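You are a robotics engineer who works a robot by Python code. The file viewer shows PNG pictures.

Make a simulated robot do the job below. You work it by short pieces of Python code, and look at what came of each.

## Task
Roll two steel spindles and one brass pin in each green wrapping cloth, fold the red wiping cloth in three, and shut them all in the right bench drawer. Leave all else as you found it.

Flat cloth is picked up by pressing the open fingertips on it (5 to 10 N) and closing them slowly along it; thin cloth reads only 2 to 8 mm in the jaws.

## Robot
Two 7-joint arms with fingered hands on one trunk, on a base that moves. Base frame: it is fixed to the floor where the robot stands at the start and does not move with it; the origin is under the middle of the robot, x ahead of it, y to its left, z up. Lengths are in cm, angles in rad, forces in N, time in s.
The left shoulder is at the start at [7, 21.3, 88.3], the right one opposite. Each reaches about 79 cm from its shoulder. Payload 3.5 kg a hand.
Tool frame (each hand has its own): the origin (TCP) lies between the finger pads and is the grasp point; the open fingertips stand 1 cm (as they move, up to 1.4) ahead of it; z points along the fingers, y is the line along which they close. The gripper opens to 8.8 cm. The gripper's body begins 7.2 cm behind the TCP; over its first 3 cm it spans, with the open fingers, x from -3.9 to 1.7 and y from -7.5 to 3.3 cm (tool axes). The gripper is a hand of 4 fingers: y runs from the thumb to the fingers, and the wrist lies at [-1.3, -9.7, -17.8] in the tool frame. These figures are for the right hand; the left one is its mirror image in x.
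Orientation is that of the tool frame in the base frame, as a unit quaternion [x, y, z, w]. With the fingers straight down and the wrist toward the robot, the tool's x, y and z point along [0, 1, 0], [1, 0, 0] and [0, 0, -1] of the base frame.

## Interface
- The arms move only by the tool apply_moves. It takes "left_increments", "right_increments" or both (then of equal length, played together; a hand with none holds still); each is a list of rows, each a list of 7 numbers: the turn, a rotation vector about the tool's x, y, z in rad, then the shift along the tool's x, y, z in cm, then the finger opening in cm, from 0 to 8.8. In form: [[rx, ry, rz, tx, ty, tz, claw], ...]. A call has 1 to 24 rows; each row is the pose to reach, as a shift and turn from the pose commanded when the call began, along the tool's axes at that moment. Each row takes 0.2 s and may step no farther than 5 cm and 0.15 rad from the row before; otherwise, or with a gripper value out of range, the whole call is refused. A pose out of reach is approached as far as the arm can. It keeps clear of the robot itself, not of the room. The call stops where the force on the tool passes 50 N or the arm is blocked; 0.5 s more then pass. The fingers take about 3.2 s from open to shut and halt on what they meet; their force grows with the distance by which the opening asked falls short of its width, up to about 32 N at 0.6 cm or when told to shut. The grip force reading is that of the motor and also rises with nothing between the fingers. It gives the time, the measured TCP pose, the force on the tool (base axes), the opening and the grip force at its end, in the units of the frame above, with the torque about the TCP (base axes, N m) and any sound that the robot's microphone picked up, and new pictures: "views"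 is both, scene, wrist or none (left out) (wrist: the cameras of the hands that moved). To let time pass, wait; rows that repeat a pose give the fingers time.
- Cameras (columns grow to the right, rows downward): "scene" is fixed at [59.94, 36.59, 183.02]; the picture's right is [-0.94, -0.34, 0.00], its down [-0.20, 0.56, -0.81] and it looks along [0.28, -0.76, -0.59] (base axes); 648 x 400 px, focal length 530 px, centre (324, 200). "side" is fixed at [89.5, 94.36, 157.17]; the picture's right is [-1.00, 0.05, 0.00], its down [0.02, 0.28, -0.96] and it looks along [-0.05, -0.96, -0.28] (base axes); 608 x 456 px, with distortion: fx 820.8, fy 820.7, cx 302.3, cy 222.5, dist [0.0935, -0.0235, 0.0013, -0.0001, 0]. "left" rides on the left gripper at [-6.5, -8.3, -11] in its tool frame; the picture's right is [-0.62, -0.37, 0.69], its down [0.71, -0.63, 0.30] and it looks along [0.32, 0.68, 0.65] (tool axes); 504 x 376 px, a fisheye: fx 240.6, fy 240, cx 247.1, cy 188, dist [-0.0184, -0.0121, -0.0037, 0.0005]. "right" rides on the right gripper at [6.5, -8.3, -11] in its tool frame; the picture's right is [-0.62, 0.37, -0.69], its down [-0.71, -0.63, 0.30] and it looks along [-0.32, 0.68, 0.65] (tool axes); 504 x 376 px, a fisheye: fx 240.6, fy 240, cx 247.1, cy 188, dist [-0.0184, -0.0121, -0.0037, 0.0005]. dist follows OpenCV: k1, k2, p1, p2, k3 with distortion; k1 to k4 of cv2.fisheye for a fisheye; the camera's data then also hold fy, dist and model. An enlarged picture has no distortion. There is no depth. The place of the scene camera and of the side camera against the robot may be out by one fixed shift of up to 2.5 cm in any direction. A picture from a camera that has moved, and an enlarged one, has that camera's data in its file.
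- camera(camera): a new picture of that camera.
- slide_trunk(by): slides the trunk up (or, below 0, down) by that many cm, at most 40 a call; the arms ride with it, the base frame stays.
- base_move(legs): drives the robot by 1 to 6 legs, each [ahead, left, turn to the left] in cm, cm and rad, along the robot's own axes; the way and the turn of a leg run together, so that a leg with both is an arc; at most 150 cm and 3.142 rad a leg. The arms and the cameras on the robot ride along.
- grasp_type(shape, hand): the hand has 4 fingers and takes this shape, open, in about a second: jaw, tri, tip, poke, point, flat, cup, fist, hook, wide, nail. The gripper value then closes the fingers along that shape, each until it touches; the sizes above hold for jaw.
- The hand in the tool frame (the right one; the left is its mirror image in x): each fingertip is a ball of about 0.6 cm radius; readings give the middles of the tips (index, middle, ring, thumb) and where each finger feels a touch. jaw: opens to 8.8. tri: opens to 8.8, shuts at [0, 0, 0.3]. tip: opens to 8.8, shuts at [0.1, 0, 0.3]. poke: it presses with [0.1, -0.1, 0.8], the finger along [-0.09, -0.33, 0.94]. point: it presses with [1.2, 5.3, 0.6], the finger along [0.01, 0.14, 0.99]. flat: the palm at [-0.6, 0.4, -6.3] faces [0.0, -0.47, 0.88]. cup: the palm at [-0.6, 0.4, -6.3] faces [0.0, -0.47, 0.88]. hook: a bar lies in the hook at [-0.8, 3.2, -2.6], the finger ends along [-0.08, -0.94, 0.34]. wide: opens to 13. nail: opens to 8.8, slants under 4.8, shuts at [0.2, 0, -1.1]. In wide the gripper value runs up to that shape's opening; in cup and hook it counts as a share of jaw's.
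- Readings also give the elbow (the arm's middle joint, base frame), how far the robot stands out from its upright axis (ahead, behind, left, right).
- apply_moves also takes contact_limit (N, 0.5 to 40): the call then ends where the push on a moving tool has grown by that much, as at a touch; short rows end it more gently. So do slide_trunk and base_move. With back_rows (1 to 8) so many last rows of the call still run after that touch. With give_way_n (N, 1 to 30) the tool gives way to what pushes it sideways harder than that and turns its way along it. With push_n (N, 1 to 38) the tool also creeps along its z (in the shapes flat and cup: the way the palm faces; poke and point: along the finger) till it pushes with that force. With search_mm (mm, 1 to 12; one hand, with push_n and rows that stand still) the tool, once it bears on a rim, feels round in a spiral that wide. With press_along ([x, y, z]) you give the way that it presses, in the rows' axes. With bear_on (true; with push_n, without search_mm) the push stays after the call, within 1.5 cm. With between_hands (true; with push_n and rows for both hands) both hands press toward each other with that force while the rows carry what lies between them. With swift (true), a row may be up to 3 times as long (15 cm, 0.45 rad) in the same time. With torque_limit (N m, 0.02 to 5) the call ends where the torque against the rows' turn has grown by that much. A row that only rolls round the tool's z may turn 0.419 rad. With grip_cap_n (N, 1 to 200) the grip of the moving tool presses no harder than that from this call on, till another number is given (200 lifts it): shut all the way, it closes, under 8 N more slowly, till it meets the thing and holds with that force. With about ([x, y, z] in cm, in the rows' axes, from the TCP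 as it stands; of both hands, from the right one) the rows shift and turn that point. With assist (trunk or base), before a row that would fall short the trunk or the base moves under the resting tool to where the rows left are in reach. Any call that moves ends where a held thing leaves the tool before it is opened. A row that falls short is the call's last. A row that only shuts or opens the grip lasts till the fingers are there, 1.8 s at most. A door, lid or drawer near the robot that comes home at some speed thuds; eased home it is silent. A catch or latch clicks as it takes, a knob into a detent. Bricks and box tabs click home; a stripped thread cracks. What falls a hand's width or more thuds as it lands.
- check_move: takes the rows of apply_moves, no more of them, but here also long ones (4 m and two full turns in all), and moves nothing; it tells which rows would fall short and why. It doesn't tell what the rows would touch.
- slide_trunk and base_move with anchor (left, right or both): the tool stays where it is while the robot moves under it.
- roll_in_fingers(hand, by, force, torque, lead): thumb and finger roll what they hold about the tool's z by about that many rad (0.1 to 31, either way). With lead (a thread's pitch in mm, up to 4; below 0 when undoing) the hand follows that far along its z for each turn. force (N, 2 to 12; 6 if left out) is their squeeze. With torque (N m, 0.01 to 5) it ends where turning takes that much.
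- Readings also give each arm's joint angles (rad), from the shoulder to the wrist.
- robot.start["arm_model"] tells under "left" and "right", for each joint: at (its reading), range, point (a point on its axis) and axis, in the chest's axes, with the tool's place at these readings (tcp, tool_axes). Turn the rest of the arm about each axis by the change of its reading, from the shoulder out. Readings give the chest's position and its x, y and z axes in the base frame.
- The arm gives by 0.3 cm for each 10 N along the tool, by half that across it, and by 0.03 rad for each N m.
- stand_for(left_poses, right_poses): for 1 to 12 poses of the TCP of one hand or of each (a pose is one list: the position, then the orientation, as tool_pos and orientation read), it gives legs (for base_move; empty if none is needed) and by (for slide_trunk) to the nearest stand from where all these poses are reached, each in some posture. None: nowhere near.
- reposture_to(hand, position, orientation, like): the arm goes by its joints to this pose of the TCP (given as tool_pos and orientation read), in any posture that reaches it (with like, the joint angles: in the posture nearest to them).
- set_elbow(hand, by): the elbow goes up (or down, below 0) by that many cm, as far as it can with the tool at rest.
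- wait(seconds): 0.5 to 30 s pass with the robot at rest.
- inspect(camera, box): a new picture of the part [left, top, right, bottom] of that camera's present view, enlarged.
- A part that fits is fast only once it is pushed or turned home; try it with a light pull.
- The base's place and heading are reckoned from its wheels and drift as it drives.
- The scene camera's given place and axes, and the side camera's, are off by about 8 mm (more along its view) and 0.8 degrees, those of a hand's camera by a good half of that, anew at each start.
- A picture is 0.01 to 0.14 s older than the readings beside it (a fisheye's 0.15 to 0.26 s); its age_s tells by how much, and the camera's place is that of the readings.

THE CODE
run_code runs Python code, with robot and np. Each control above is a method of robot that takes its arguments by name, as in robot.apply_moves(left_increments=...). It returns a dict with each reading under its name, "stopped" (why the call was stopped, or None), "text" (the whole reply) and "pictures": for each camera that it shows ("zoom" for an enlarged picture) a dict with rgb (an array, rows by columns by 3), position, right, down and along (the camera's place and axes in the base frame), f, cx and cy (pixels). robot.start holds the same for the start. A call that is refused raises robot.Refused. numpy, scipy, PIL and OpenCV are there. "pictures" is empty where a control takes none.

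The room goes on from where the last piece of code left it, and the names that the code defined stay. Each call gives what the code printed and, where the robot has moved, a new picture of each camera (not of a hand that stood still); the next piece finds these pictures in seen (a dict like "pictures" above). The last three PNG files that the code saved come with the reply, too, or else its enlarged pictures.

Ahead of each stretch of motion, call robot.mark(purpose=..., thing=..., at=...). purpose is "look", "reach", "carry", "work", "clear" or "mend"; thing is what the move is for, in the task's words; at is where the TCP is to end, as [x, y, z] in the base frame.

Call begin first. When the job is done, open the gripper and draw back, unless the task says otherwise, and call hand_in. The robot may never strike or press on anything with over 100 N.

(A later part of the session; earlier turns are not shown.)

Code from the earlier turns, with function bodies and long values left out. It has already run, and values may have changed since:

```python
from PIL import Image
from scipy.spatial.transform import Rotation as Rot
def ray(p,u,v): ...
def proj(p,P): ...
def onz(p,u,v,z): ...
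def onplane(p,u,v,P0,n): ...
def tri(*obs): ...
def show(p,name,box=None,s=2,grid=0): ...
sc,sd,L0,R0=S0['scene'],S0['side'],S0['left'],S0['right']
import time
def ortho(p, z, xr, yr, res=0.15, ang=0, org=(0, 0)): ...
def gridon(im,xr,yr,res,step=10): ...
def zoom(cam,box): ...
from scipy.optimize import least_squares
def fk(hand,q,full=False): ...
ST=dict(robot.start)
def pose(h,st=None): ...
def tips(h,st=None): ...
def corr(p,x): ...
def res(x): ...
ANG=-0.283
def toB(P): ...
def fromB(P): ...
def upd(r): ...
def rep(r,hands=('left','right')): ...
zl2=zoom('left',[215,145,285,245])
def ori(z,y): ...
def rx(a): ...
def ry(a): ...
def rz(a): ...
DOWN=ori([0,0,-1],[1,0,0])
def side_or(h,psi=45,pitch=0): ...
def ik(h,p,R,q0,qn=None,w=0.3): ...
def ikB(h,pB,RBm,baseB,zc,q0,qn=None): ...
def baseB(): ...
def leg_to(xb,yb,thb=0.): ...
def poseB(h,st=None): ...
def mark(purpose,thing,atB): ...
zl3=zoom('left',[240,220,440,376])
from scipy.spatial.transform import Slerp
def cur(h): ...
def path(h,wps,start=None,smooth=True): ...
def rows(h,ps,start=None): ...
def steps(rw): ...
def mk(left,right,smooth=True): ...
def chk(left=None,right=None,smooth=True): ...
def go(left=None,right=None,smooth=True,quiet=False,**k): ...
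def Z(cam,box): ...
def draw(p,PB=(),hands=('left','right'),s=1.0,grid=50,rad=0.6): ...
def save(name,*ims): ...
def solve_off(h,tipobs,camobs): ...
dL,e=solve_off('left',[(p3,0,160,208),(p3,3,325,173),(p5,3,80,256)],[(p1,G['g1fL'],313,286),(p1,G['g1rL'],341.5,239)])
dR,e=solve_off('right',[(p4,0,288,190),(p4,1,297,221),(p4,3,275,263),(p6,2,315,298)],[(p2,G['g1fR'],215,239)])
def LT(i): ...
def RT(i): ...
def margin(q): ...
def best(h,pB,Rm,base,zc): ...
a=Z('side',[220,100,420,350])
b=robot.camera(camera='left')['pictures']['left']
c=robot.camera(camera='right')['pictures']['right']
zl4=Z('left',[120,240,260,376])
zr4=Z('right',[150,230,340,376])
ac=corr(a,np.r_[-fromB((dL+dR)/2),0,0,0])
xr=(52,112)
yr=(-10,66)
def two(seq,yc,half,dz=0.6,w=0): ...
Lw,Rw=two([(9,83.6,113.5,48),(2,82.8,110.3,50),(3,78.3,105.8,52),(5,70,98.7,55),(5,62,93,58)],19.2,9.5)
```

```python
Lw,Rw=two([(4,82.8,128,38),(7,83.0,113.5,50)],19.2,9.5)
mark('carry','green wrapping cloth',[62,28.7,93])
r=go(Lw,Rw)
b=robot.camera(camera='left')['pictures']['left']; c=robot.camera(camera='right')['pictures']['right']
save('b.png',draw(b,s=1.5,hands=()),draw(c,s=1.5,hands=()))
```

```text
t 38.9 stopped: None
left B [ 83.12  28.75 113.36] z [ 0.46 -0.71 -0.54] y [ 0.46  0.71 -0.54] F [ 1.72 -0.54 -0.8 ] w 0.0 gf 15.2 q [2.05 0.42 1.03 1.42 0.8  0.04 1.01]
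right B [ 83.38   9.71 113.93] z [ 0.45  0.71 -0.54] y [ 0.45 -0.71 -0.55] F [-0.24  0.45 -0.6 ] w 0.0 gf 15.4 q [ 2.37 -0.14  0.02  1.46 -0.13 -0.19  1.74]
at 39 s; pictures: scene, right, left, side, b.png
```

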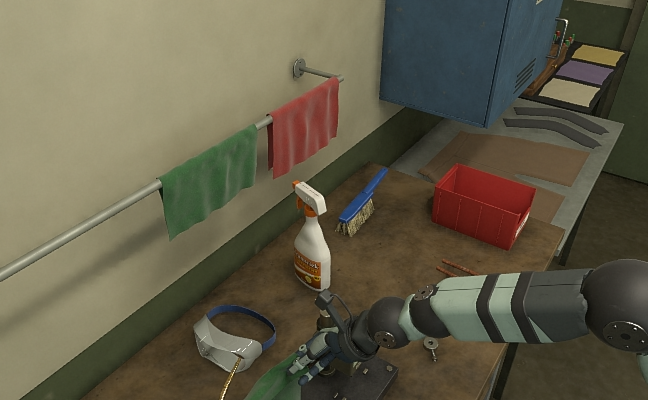

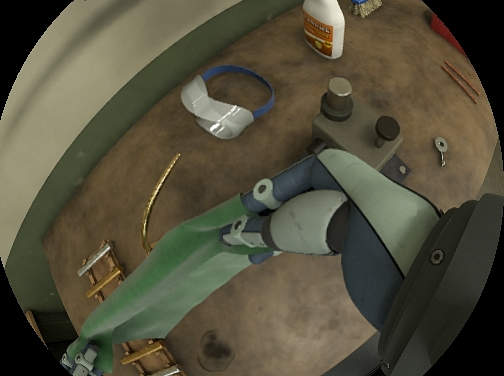

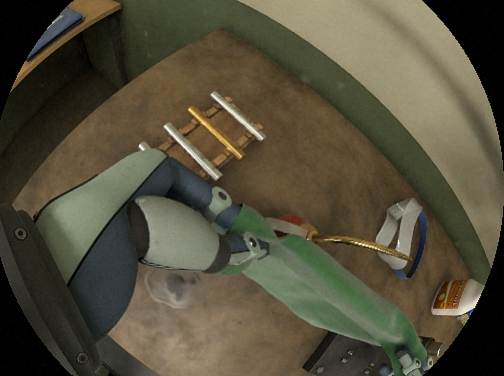

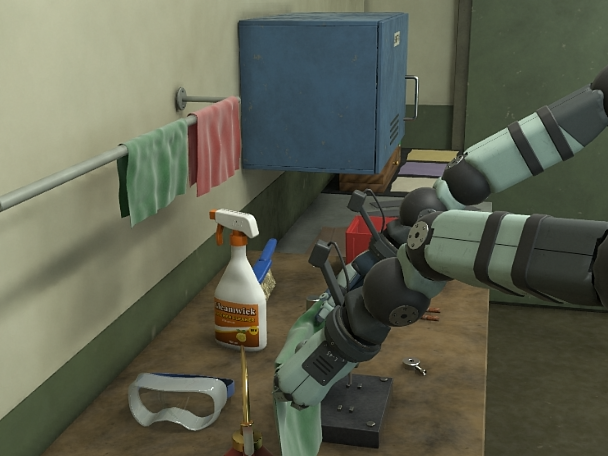

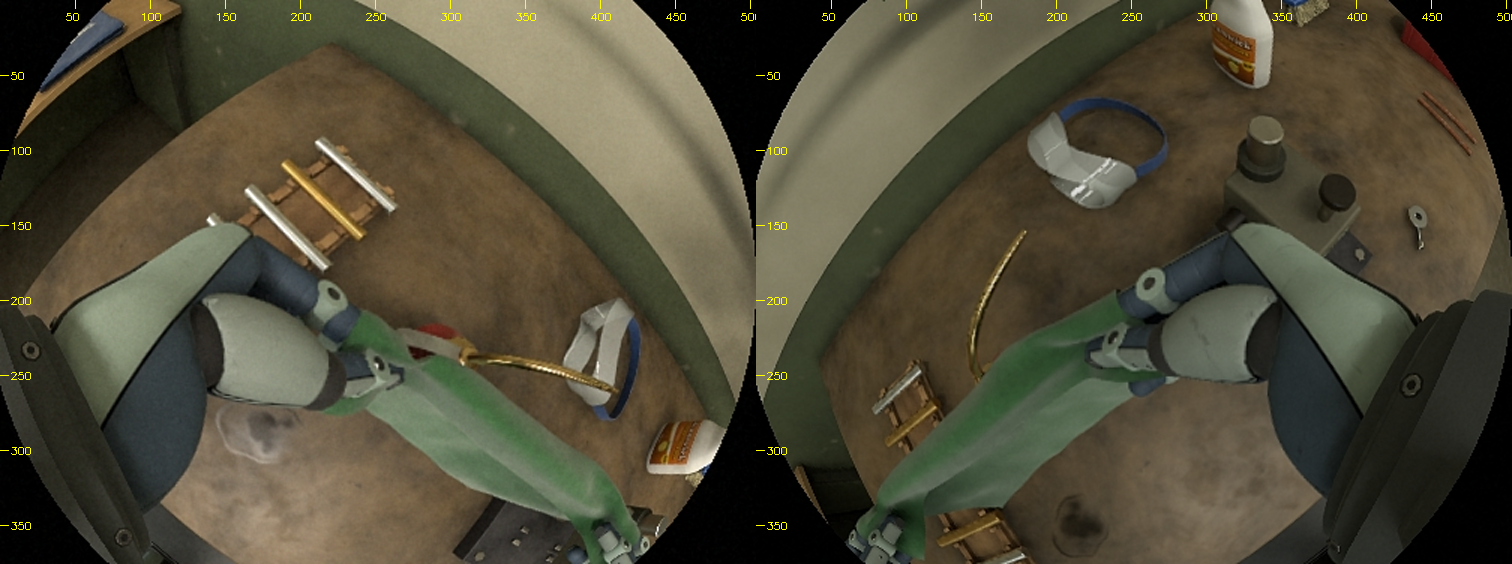

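```python
print(toB(onplane(c,166,338,fromB([83.5,0,0]),fromB([1,0,0]))), toB(onplane(c,166,338,fromB([0,31,0]),fromB([0,1,0]))))
S4={'left':b,'right':c}
Lw,Rw=two([(3,83.2,109.6,52),(3,79.3,105.6,54),(5,70.5,98.6,56),(6,62.3,93.2,58)],19.2,9.55)
r=go(Lw,Rw)
b=robot.camera(camera='left')['pictures']['left']; c=robot.camera(camera='right')['pictures']['right']
save('b.png',draw(b,s=1.5,hands=()),draw(c,s=1.5,hands=()))
def orth(p,z,xr,yr,res=0.06,step=5): return gridon(ortho(p,z,xr,yr,res,ANG),xr,yr,res,step)
save('c.png',orth(b,90.2,(53,93),(0,42)),orth(c,90.2,(53,93),(0,42)))
```

```text
[83.5  47.94 75.71] [81.83 31.   98.  ]
t 43.8 stopped: None
left B [62.25 28.71 93.35] z [ 0.37 -0.71 -0.6 ] y [ 0.38  0.7  -0.6 ] F [ 2.01 -0.46 -1.2 ] w 0.0 gf 14.1 q [1.77 0.6  0.88 2.14 0.72 0.67 1.28]
right B [62.62  9.63 93.79] z [ 0.38  0.71 -0.6 ] y [ 0.38 -0.71 -0.59] F [ 0.11  0.34 -0.7 ] w 0.0 gf 15.0 q [ 2.15 -0.13  0.16  2.15  0.02  0.58  1.71]
at 44 s; pictures: scene, right, left, side, b.png, c.png
```

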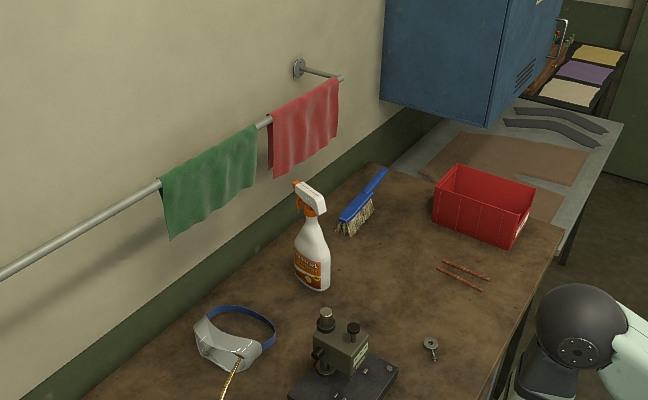

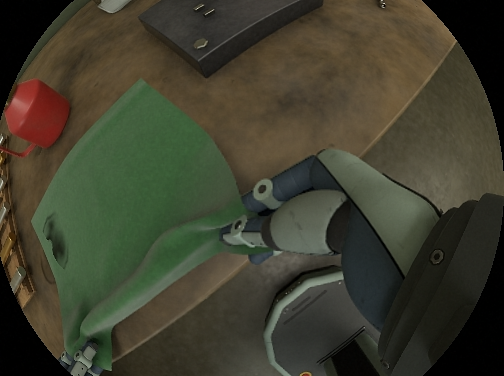

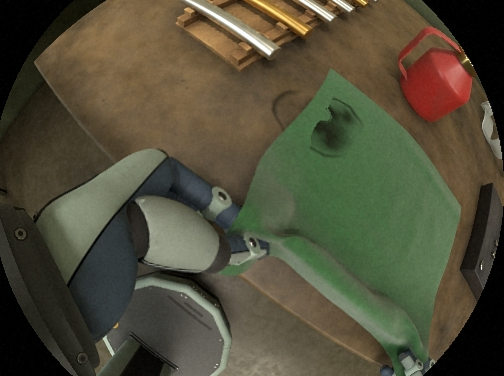

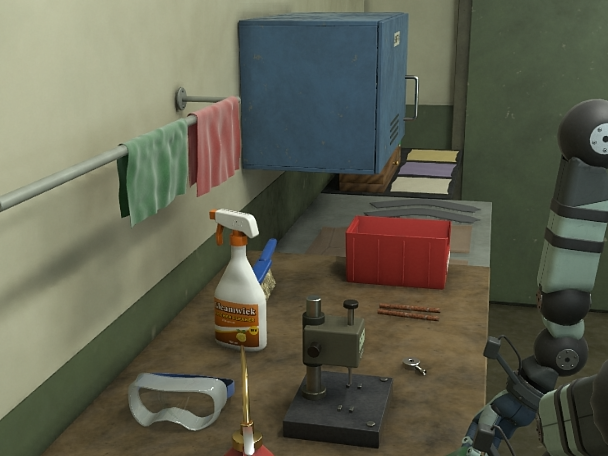

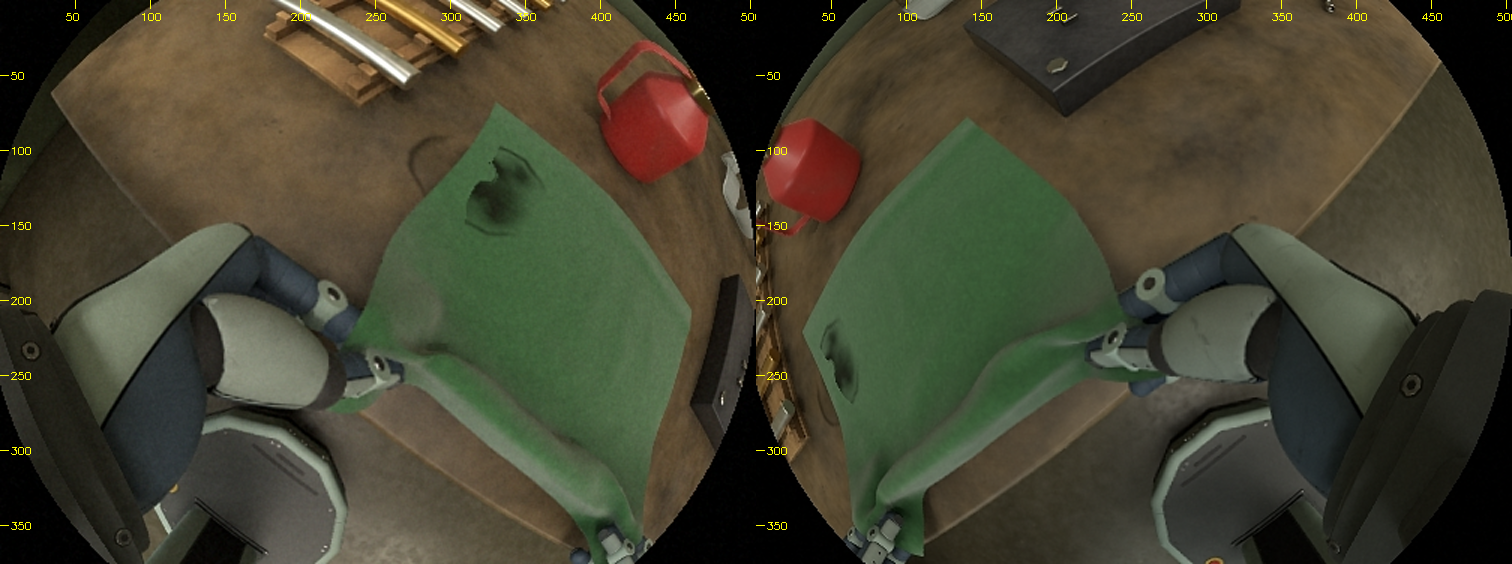

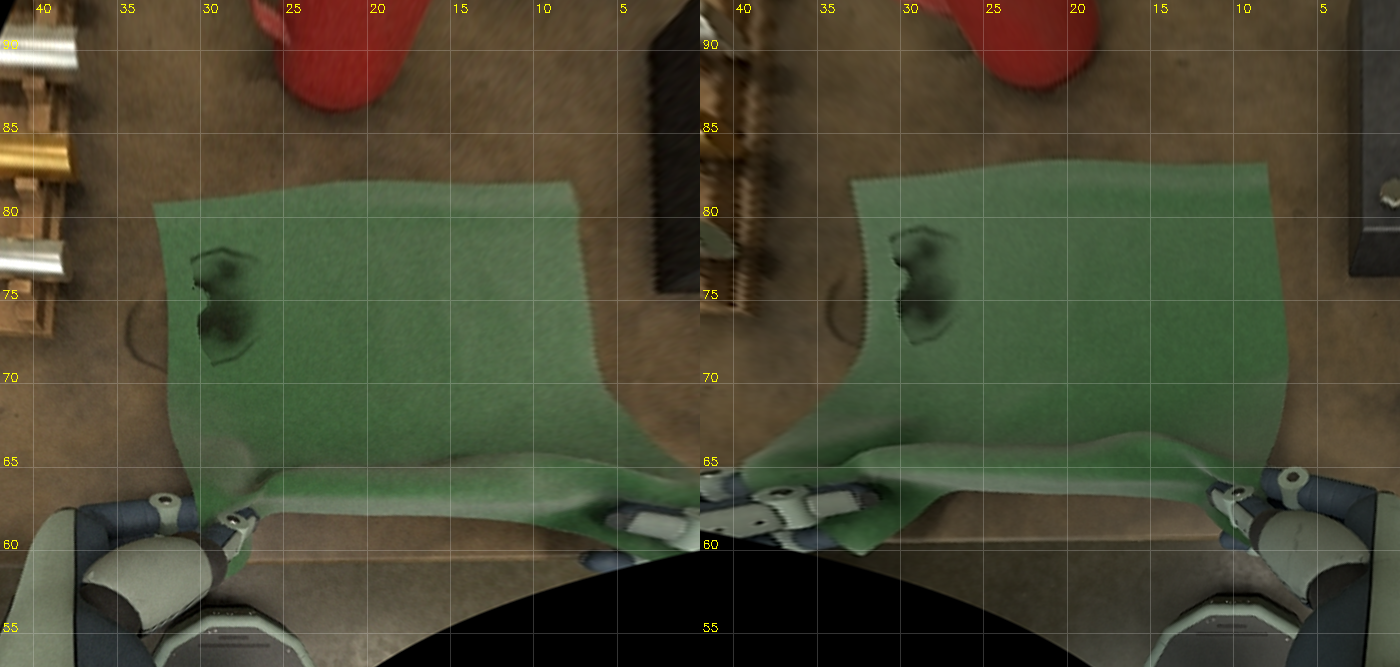

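```python
S5={'left':b,'right':c}
Lw,Rw=two([(5,60.0,91.8,72)],19.2,9.8,dz=0.3)
mark('carry','green wrapping cloth',Lw[-1][1])
r=go(Lw,Rw,contact_limit=8)
def both():
    return robot.camera(camera='left')['pictures']['left'],robot.camera(camera='right')['pictures']['right']
b,c=both()
save('b.png',draw(Z('left',[200,180,450,376]),s=1.5,hands=()),draw(Z('right',[50,180,300,376]),s=1.5,hands=()))
save('c.png',orth(b,90.2,(53,93),(0,42)),orth(c,90.2,(53,93),(0,42)))
```

```text
t 46.0 stopped: None
left B [59.99 29.03 91.69] z [ 0.22 -0.71 -0.67] y [ 0.22  0.71 -0.67] F [ 1.57 -1.11 -0.8 ] w 0.0 gf 15.0 q [1.78 0.59 0.92 2.08 0.81 0.38 1.33]
right B [60.27  9.39 92.18] z [ 0.21  0.71 -0.67] y [ 0.22 -0.71 -0.67] F [-0.27  1.28 -0.5 ] w 0.0 gf 14.8 q [ 2.17 -0.08  0.16  2.09 -0.01  0.25  1.69]
at 46 s; pictures: scene, right, left, side, b.png, c.png
```

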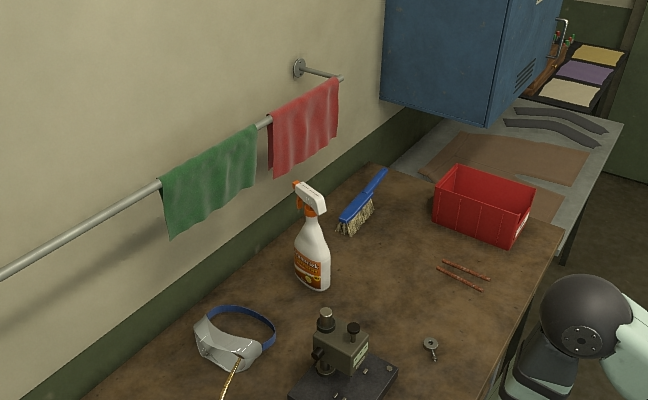

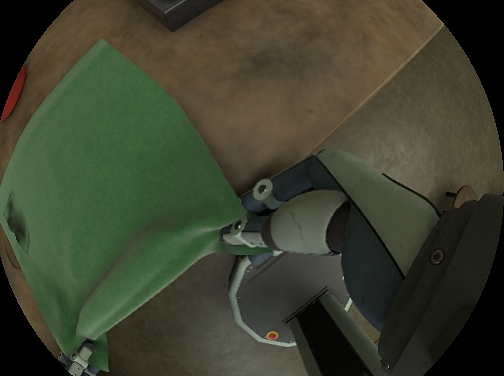

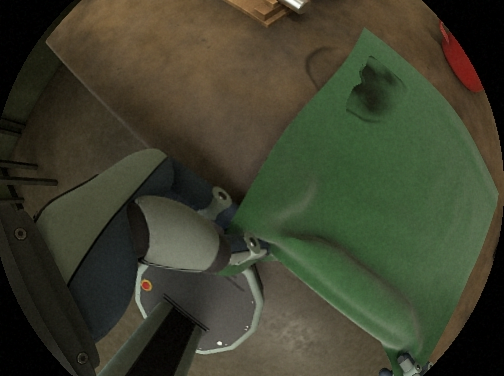

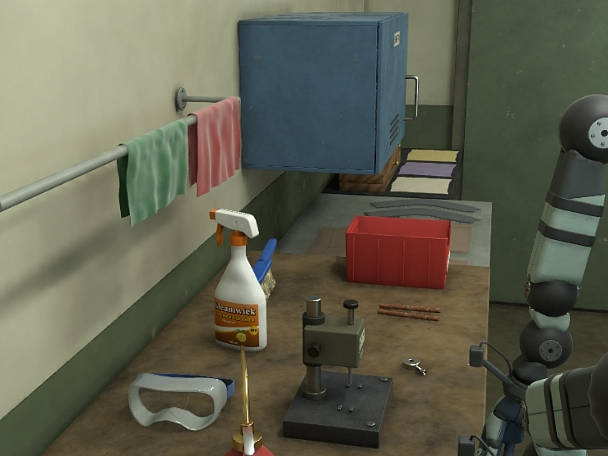

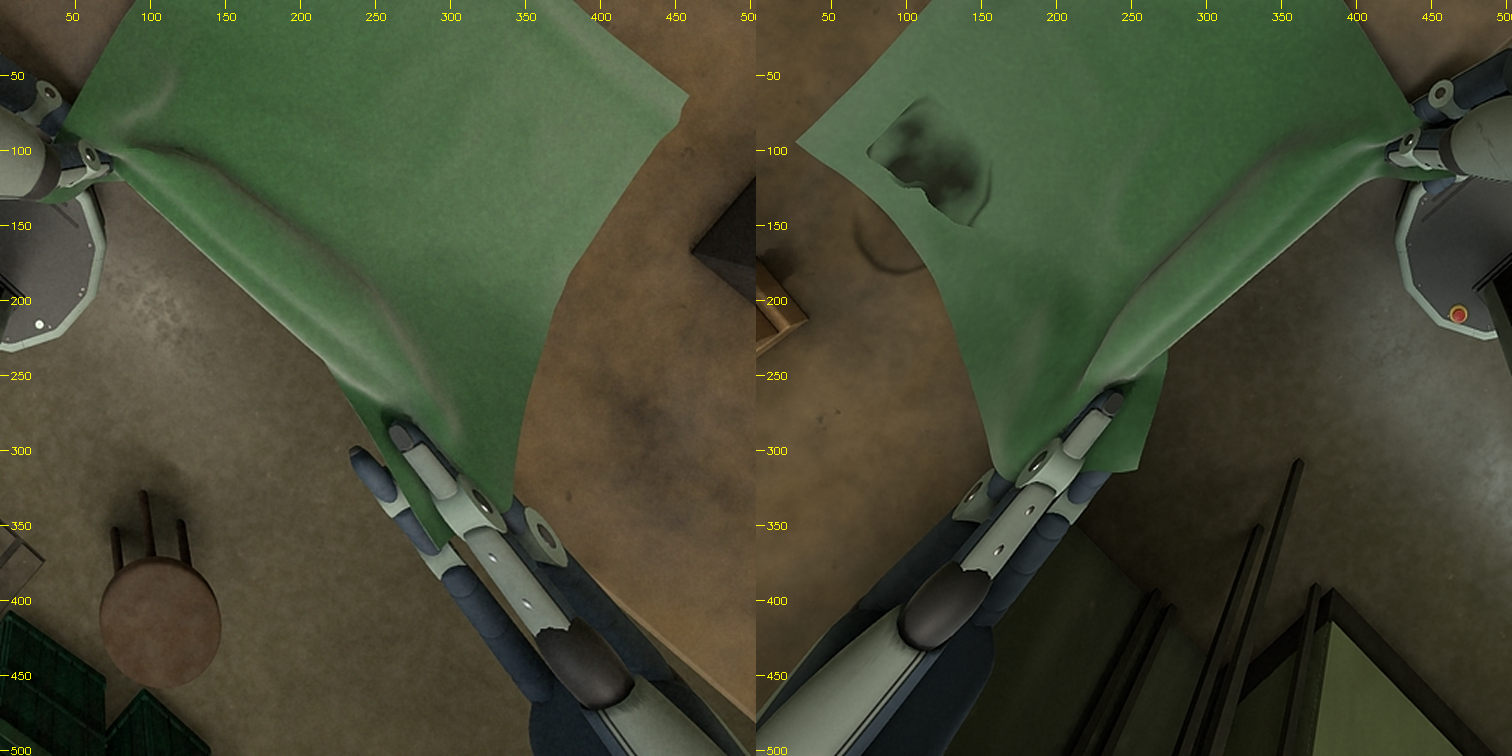

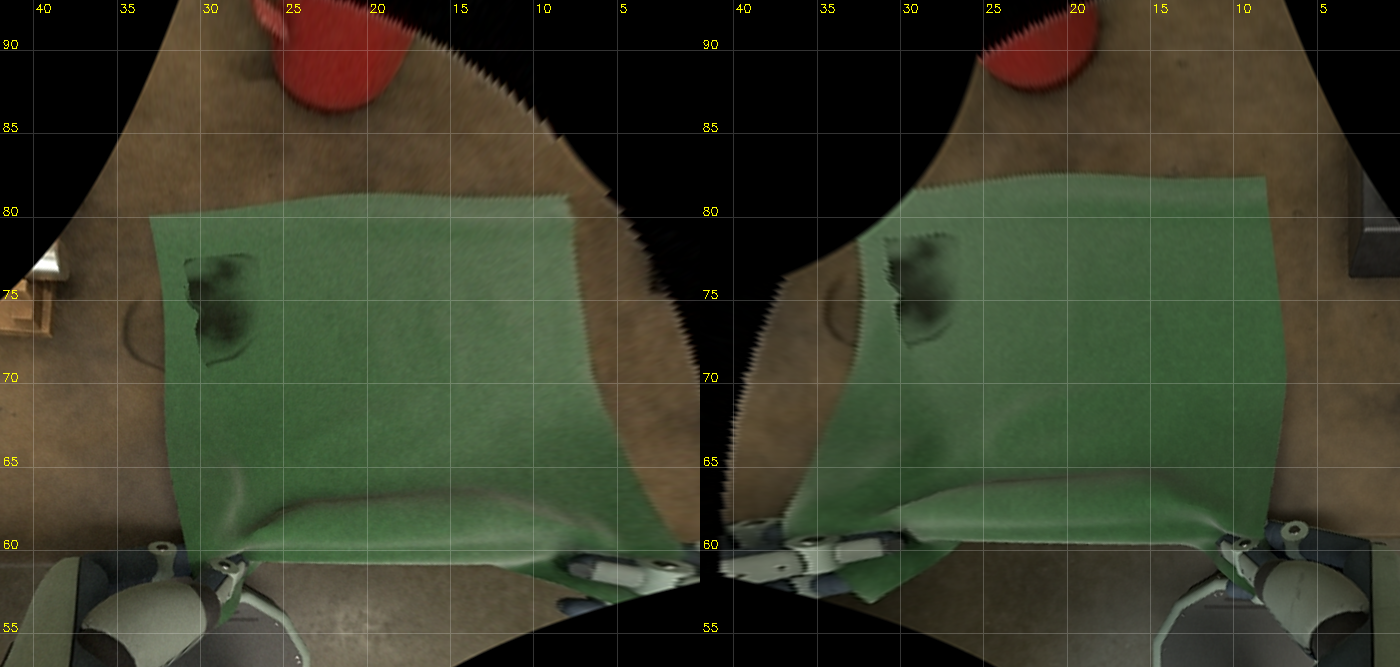

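```python
pl,Rl,_=cur('left'); pr,Rr,_=cur('right')
mark('clear','green wrapping cloth',pl+[-1,6,5])
Lw=[(4,pl+[-0.5,0.3,0.5],Rl,2.6),(2,pl+[-0.7,1.2,0.7],Rl,2.6),(3,pl+[-1,5,1.0],Rl,2.6),(3,pl+[-0.5,7,5.5],Rl,2.6)]
Rw=[(4,pr+[-0.5,-0.3,0.5],Rr,2.6),(2,pr+[-0.7,-1.2,0.7],Rr,2.6),(3,pr+[-1,-5,1.0],Rr,2.6),(3,pr+[-1.5,-6,4],Rr,2.6)]
r=go(Lw,Rw)
b,c=both(); S6={'left':b,'right':c}
save('c.png',orth(b,90.2,(53,93),(0,42)),orth(c,90.2,(53,93),(0,42)))
```

```text
t 49.0 stopped: None
left B [59.46 36.11 97.18] z [ 0.22 -0.71 -0.67] y [ 0.22  0.71 -0.67] F [ 1.43  0.1  -0.9 ] w 2.58 gf 0.1 q [1.98 0.88 0.89 2.2  0.89 0.25 1.18]
right B [58.74  3.41 96.15] z [ 0.21  0.71 -0.67] y [ 0.22 -0.71 -0.67] F [ 0.23  0.28 -0.8 ] w 2.52 gf 0.0 q [ 2.32  0.07  0.02  2.23 -0.1   0.22  1.49]
at 49 s; pictures: scene, right, left, side, c.png
```

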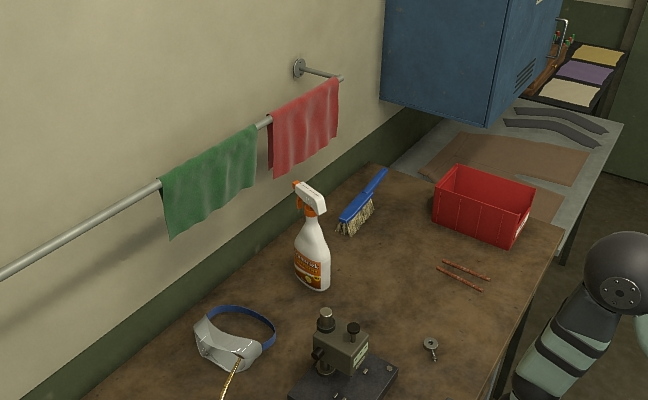

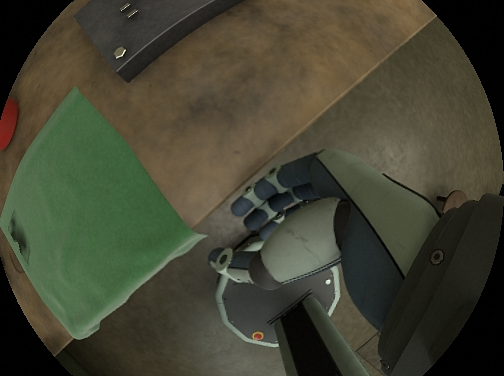

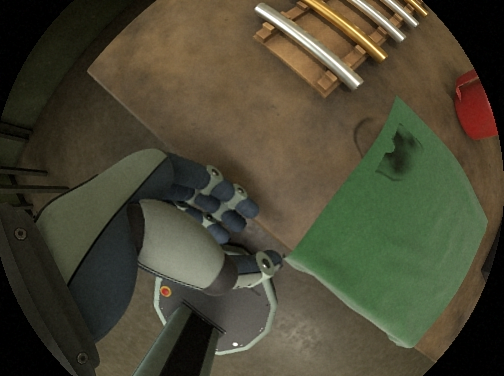

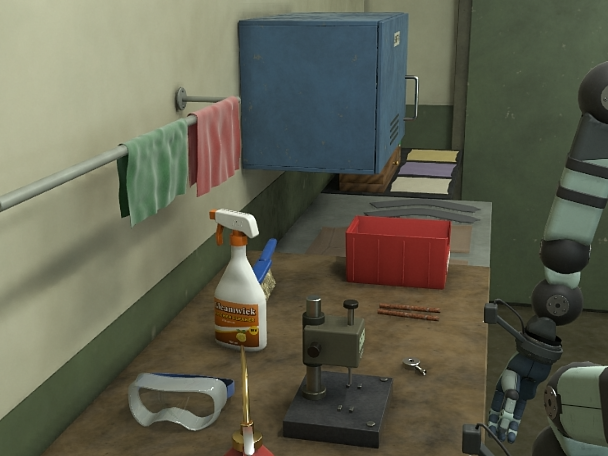

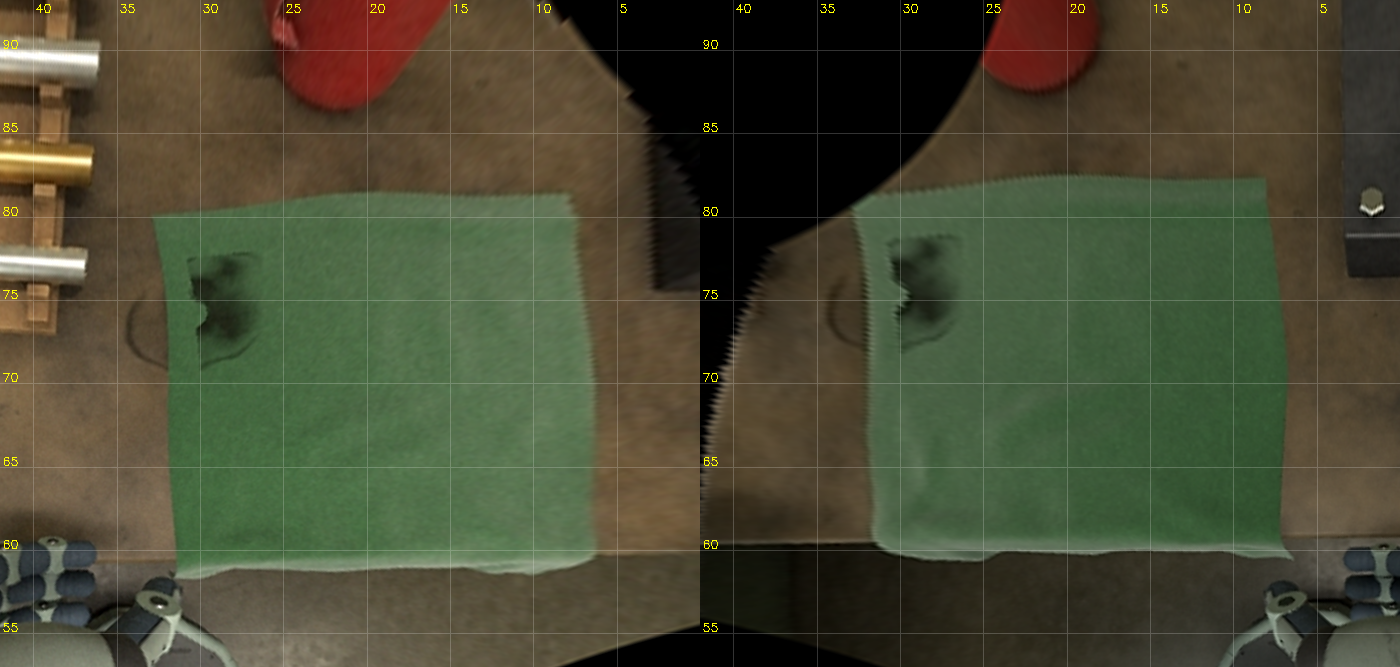

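```python
za1=Z('left',[270,220,440,370]); za2=Z('right',[55,210,225,360]); za3=Z('left',[240,0,440,120])
save('a.png',draw(za1,s=1.5,hands=()),draw(za2,s=1.5,hands=())); save('b.png',draw(za3,s=2,hands=()))
save('c.png',draw(zl3,s=2,hands=()))
```

```text
at 49 s; pictures: a.png, b.png, c.png
```

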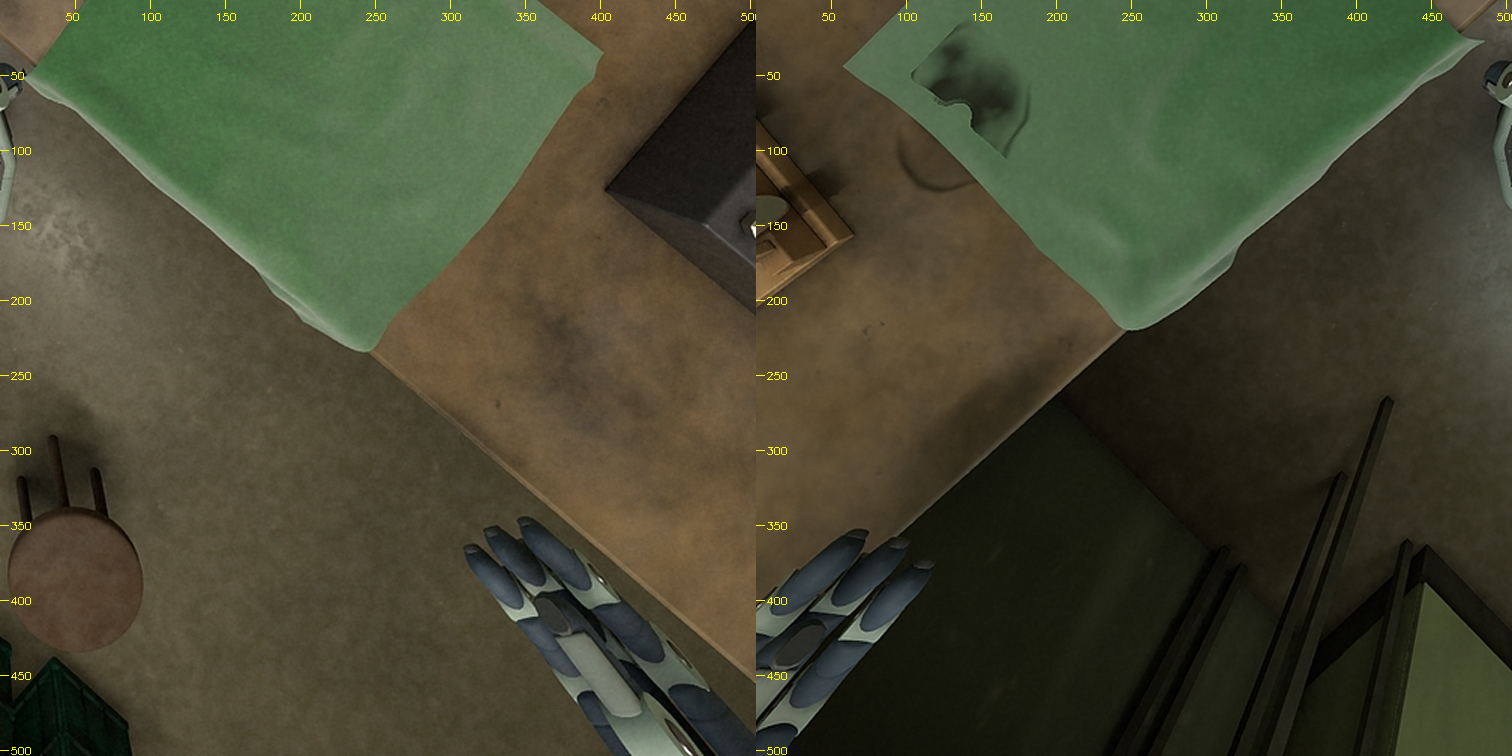

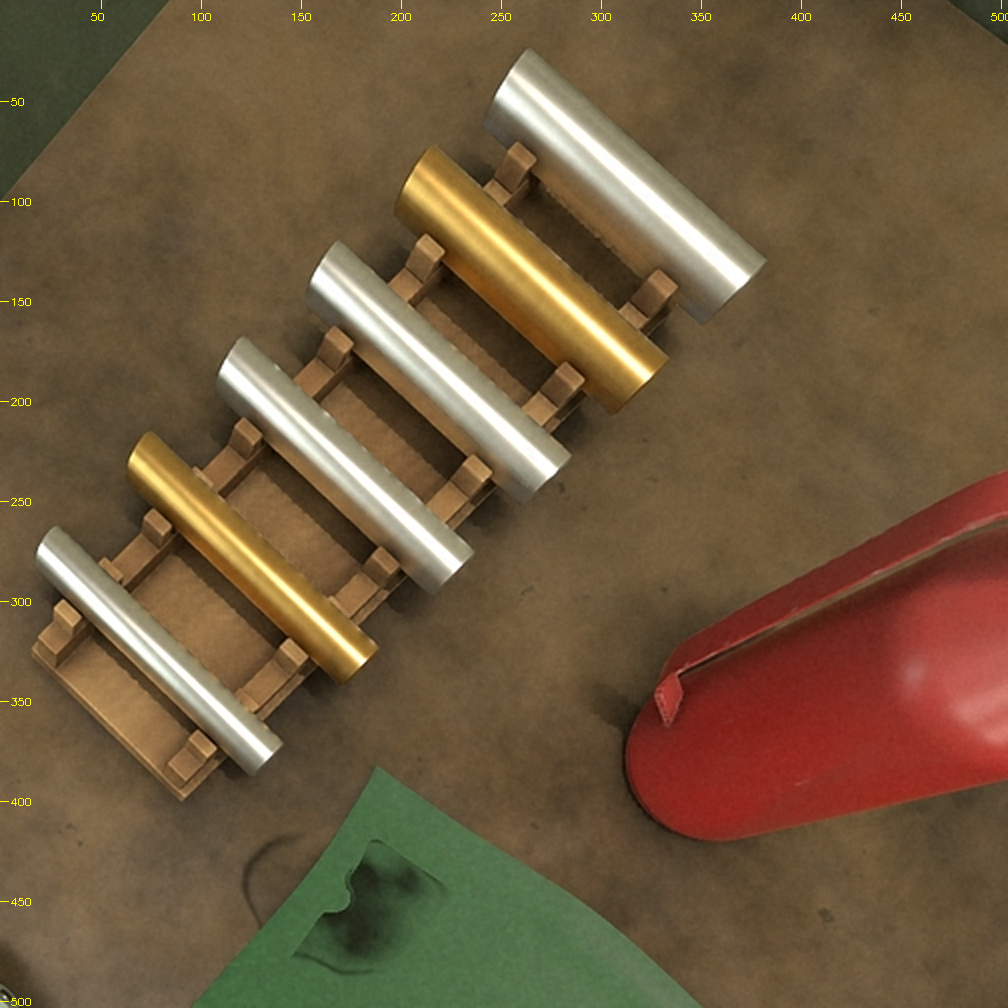

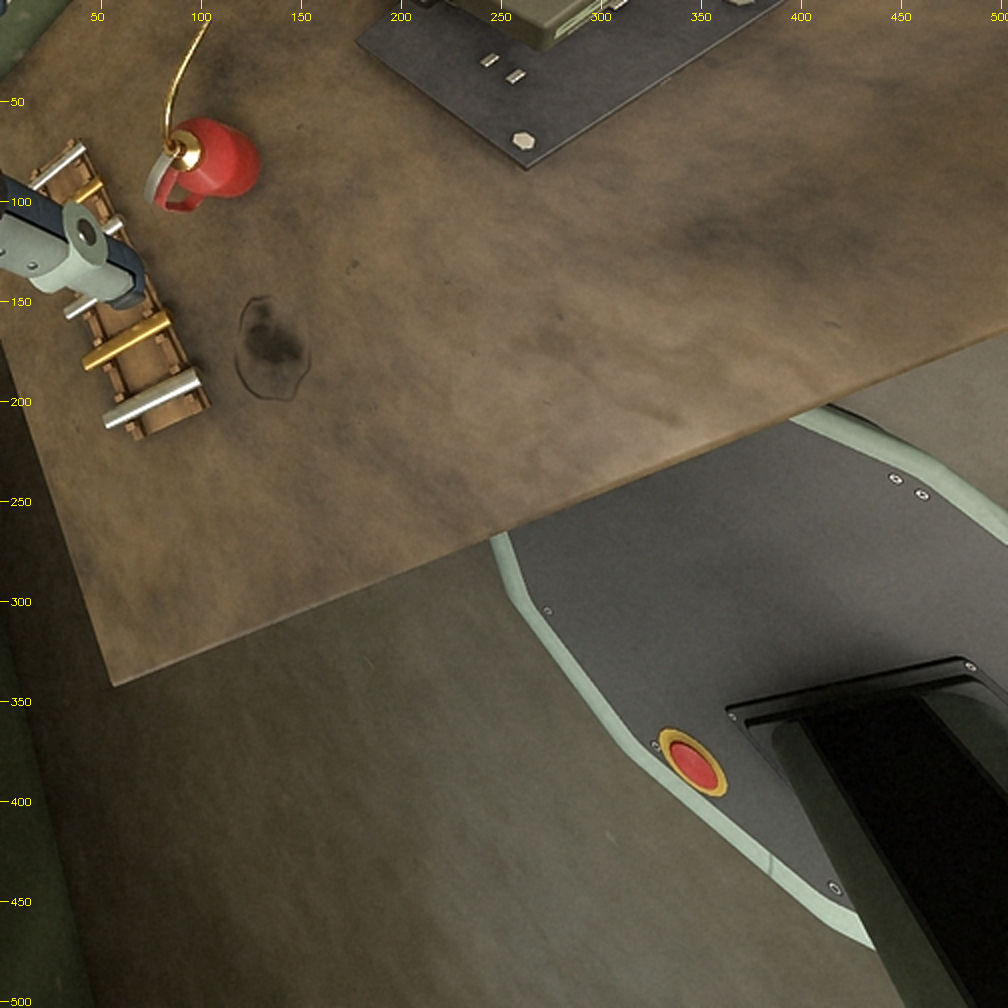

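```python
def T(*o):
    P,e=tri(*o); return toB(P),e
print('r1 L',T((za3,24,272),(zl3,54,211),(zl2,160,458)),'R',T((za3,133,378),(zl3,98,189),(zl2,303,388)))
print('r2 L',T((za3,69,225),(zl3,43,181),(zl2,153,385)),'R',T((za3,179,332),(zl3,84,160),(zl2,289,311)))
print('r2 right cam',T((za3,69,225),(zr4,171,461)),T((za3,179,332),(zr4,265,392)))
print('r4',T((za3,160,132),(S4['left'],166,126)),T((za3,275,240),(S4['left'],217,177)))
print('r6',T((za3,253,45),(S4['left'],213,94)),T((za3,367,147),(S4['left'],263,138)))
for z in(92.3,92.8):
  print(z,[ (toB(onz(za3,*a,z))[:2],toB(onz(za3,*b_,z))[:2]) for a,b_ in[((24,272),(133,378)),((69,225),(179,332)),((115,179),(227,287))]])
# rod width
for (a,b_) in[((18,276),(29,263)),((126,387),(141,372))]:
    P=onz(za3,(a[0]+b_[0])/2,(a[1]+b_[1])/2,92.5); d1=ray(za3,*a)[1]; d2=ray(za3,*b_)[1]; print('dia',np.arccos(d1@d2)*np.linalg.norm(P-za3['position']))
n=fromB([1,0,0])
print('slab',toB(onplane(R0,260,57,fromB([60.3,0,0]),n)),toB(onplane(R0,235,57,fromB([60.3,0,0]),n)))
```

```text
r1 L (array([75.5 , 49.61, 93.63]), [0.19, 0.15, 0.29]) R (array([74.84, 37.3 , 93.33]), [0.15, 0.22, 0.21])
r2 L (array([81.11, 49.62, 93.21]), [0.21, 0.17, 0.32]) R (array([80.04, 36.95, 93.36]), [0.13, 0.18, 0.11])
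r2 right cam (array([82.74, 50.41, 91.59]), [0.06, 0.06]) (array([81.48, 36.91, 92.06]), [0.23, 0.23])
r4 (array([91.58, 48.65, 93.05]), [0.14, 0.14]) (array([90.83, 36.  , 93.08]), [0.1, 0.1])
r6 (array([102.59,  47.92,  92.62]), [0.01, 0.01]) (array([102.05,  35.27,  92.57]), [0.02, 0.02])
92.3 [(array([76.44, 50.2 ]), array([75.59, 37.1 ])), (array([81.97, 49.92]), array([81.03, 36.76])), (array([87.43, 49.51]), array([86.47, 36.23]))]
92.8 [(array([76.06, 49.9 ]), array([75.24, 37.12])), (array([81.45, 49.62]), array([80.54, 36.79])), (array([86.78, 49.22]), array([85.84, 36.28]))]
dia 1.2042422991005826
dia 1.441198594551374
slab [ 60.3  -21.5   89.48] [ 60.3  -19.38  86.64]
at 49 s; pictures: none, as the robot has not moved
```

```python
ORod=rz(-3.7)@DOWN
mark('reach','steel spindle',[75.5,43.3,93.2])
Lw=[(8,(68,41,100),Slerp([0,1],Rot.from_matrix([cur('left')[1],ORod]))(0.56).as_matrix(),3.2),(7,(75.5,43.3,97.5),ORod,3.2)]
chk(Lw)
r=go(Lw)
zb1=Z('left',[150,110,400,360]); save('a.png',draw(zb1,s=2))
```

```text
{'left_increments': (15, (np.float64(1.47), np.float64(0.118)))}
every row is in reach
left fingertips at the last pose, as now bent (base frame): [[86.2, 19.4, 97.3], [86.7, 20.7, 97.3], [87.1, 22.0, 97.6], [82.8, 21.1, 97.3]]
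t 52.5 stopped: None
left B [75.52 43.36 97.59] z [ 0.01  0.   -1.  ] y [ 1.   -0.06  0.01] F [ 0.45  0.24 -0.2 ] w 3.09 gf 0.0 q [ 2.01  0.63  0.64  1.61  0.5   0.18 -0.67]
at 52 s; pictures: scene, left, side, a.png
```

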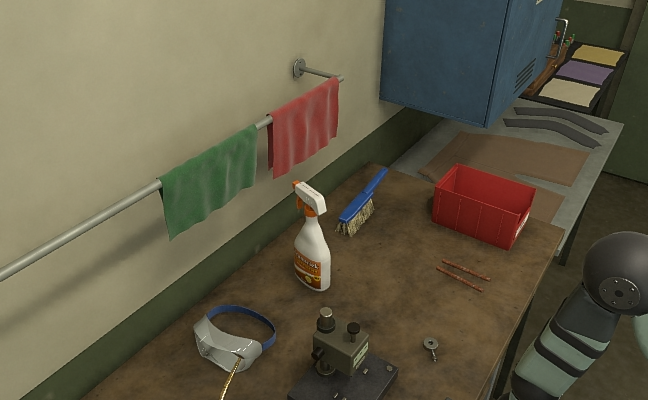

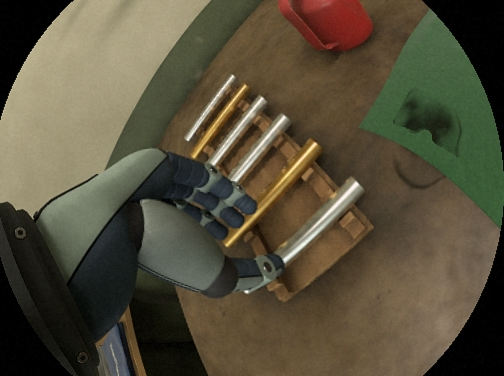

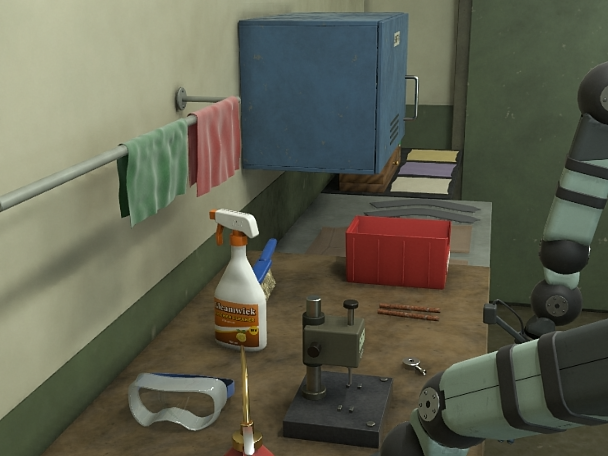

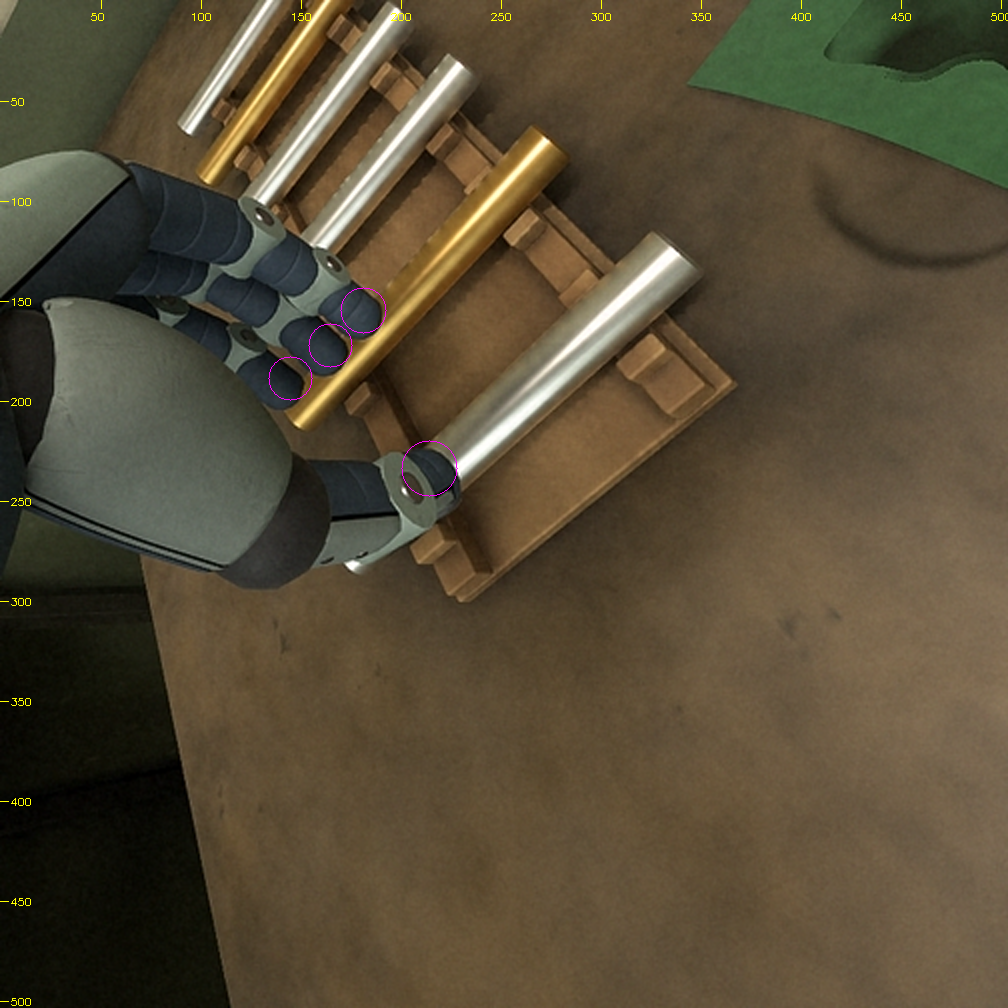

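```python
def mcorr(p,m):
    # mount correction in the camera's own axes: m[:3] shift, m[3:] turn
    Rc=np.stack([p['right'],p['down'],p['along']],1)
    return corr(p,np.r_[Rc@m[:3],Rc@m[3:]])
OB=[[(za3,133,378),(zb1,339,125)],[(za3,179,332),(zb1,275,70)],[(za3,69,225),(zb1,148,210)],[(za3,227,287),(zb1,231,32)],
[(za3,253,45),(zb1,93,65),(S4['left'],213,94)],[(za3,206,91),(zb1,103,89),(S4['left'],190,109)],[(za3,91,397),(zb1,368,191)],[(za3,16,324),(zb1,230,300)],[(za3,188,383),(zb1,343,42)],
[(za3,275,240),(S4['left'],217,177),(zb1,200,5)],[(za3,24,272),(zb1,176,282)]]
TL=tips('left'); KL=[(zb1,179.5,157,TL[0]),(zb1,162,176,TL[1]),(zb1,140,192.5,TL[2]),(zb1,215,235,TL[3])]
def f(x_):
    m=x_[:6]; r=list(m[:3]/0.35)+list(m[3:]/0.007)
    for o,P in zip(OB,x_[6:].reshape(-1,3)):
        for p,u,v in o:
            oo,d=ray(mcorr(p,m),u,v); r+=list(np.cross(d,P-oo)/0.15)
    for p,u,v,P in KL:
        oo,d=ray(mcorr(p,m),u,v); r+=list(np.cross(d,P-oo)/0.1)
    return np.array(r)
s=least_squares(f,np.r_[np.zeros(6),np.concatenate([tri(*o)[0] for o in OB])]); ML=s.x[:6]; print(s.cost,ML[:3],np.degrees(ML[3:])); print(toB(s.x[6:].reshape(-1,3)))
print([T(*o) for o in OB])
```

```text
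6.739946439203725 [0.01 0.05 0.5 ] [0.27 0.42 0.17]
[[ 74.95  36.97  92.98]
 [ 80.46  36.59  92.67]
 [ 80.57  48.89  93.38]
 [ 88.13  35.97  90.81]
 [103.13  47.85  92.29]
 [ 97.56  48.2   92.37]
 [ 72.54  38.53  91.23]
 [ 73.47  48.24  90.69]
 [ 79.89  32.79  90.19]
 [ 91.3   35.82  92.62]
 [ 75.01  48.81  93.92]]
[(array([74.3 , 37.03, 94.1 ]), [0.16, 0.16]), (array([79.72, 36.69, 93.62]), [0.15, 0.15]), (array([80.34, 48.97, 93.76]), [0.09, 0.09]), (array([91.58, 35.83, 88.22]), [0.04, 0.04]), (array([102.45,  47.91,  92.84]), [0.13, 0.2, 0.1]), (array([96.93, 48.24, 92.93]), [0.09, 0.11, 0.05]), (array([72.1 , 38.53, 92.17]), [0.19, 0.19]), (array([73.13, 48.18, 91.28]), [0.08, 0.08]), (array([78.99, 33.08, 91.47]), [0.06, 0.06]), (array([90.8 , 35.94, 93.15]), [0.07, 0.14, 0.11]), (array([74.67, 48.75, 94.48]), [0.13, 0.13])]
at 52 s; pictures: none, as the robot has not moved
```

```python
r=go([(4,(75.45,43.2,93.1),ORod,3.09)],contact_limit=6)
r=go([(1,None,None,0),(1,None,None,0)],grip_cap_n=10)
print(ST['left_fingertips'])
zb2=mcorr(Z('left',[150,110,400,360]),ML); save('a.png',draw(zb2,s=2))
```

```text
t 54.7 stopped: None
left B [75.45 43.13 93.11] z [-0.01 -0.   -1.  ] y [ 1.   -0.06 -0.01] F [ 0.06 -0.19  0.  ] w 3.06 gf 0.2 q [ 1.9   0.59  0.63  1.55  0.41  0.22 -0.68]
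t 56.5 stopped: None
left B [75.46 43.12 93.14] z [-0. -0. -1.] y [ 1.   -0.07 -0.  ] F [ 1.54 -0.28  2.  ] w 1.36 gf 4.8 q [ 1.9   0.59  0.62  1.55  0.41  0.22 -0.68]
left_touch [[-0.5, 0.89, 0.44], [0.88, 0.9, 0.5], [2.38, 0.85, 0.43], [0.0, -0.56, 0.4]]
['left_touch: [[-0.5, 0.89, 0.44], [0.88, 0.9, 0.5], [2.38, 0.85, 0.43], [0.0, -0.56, 0.4]]']
[[-0.52, 1.28, 0.29], [0.9, 1.45, 0.38], [2.3, 1.04, 0.02], [0.0, -0.84, 0.16]]
at 57 s; pictures: scene, left, side, a.png
```

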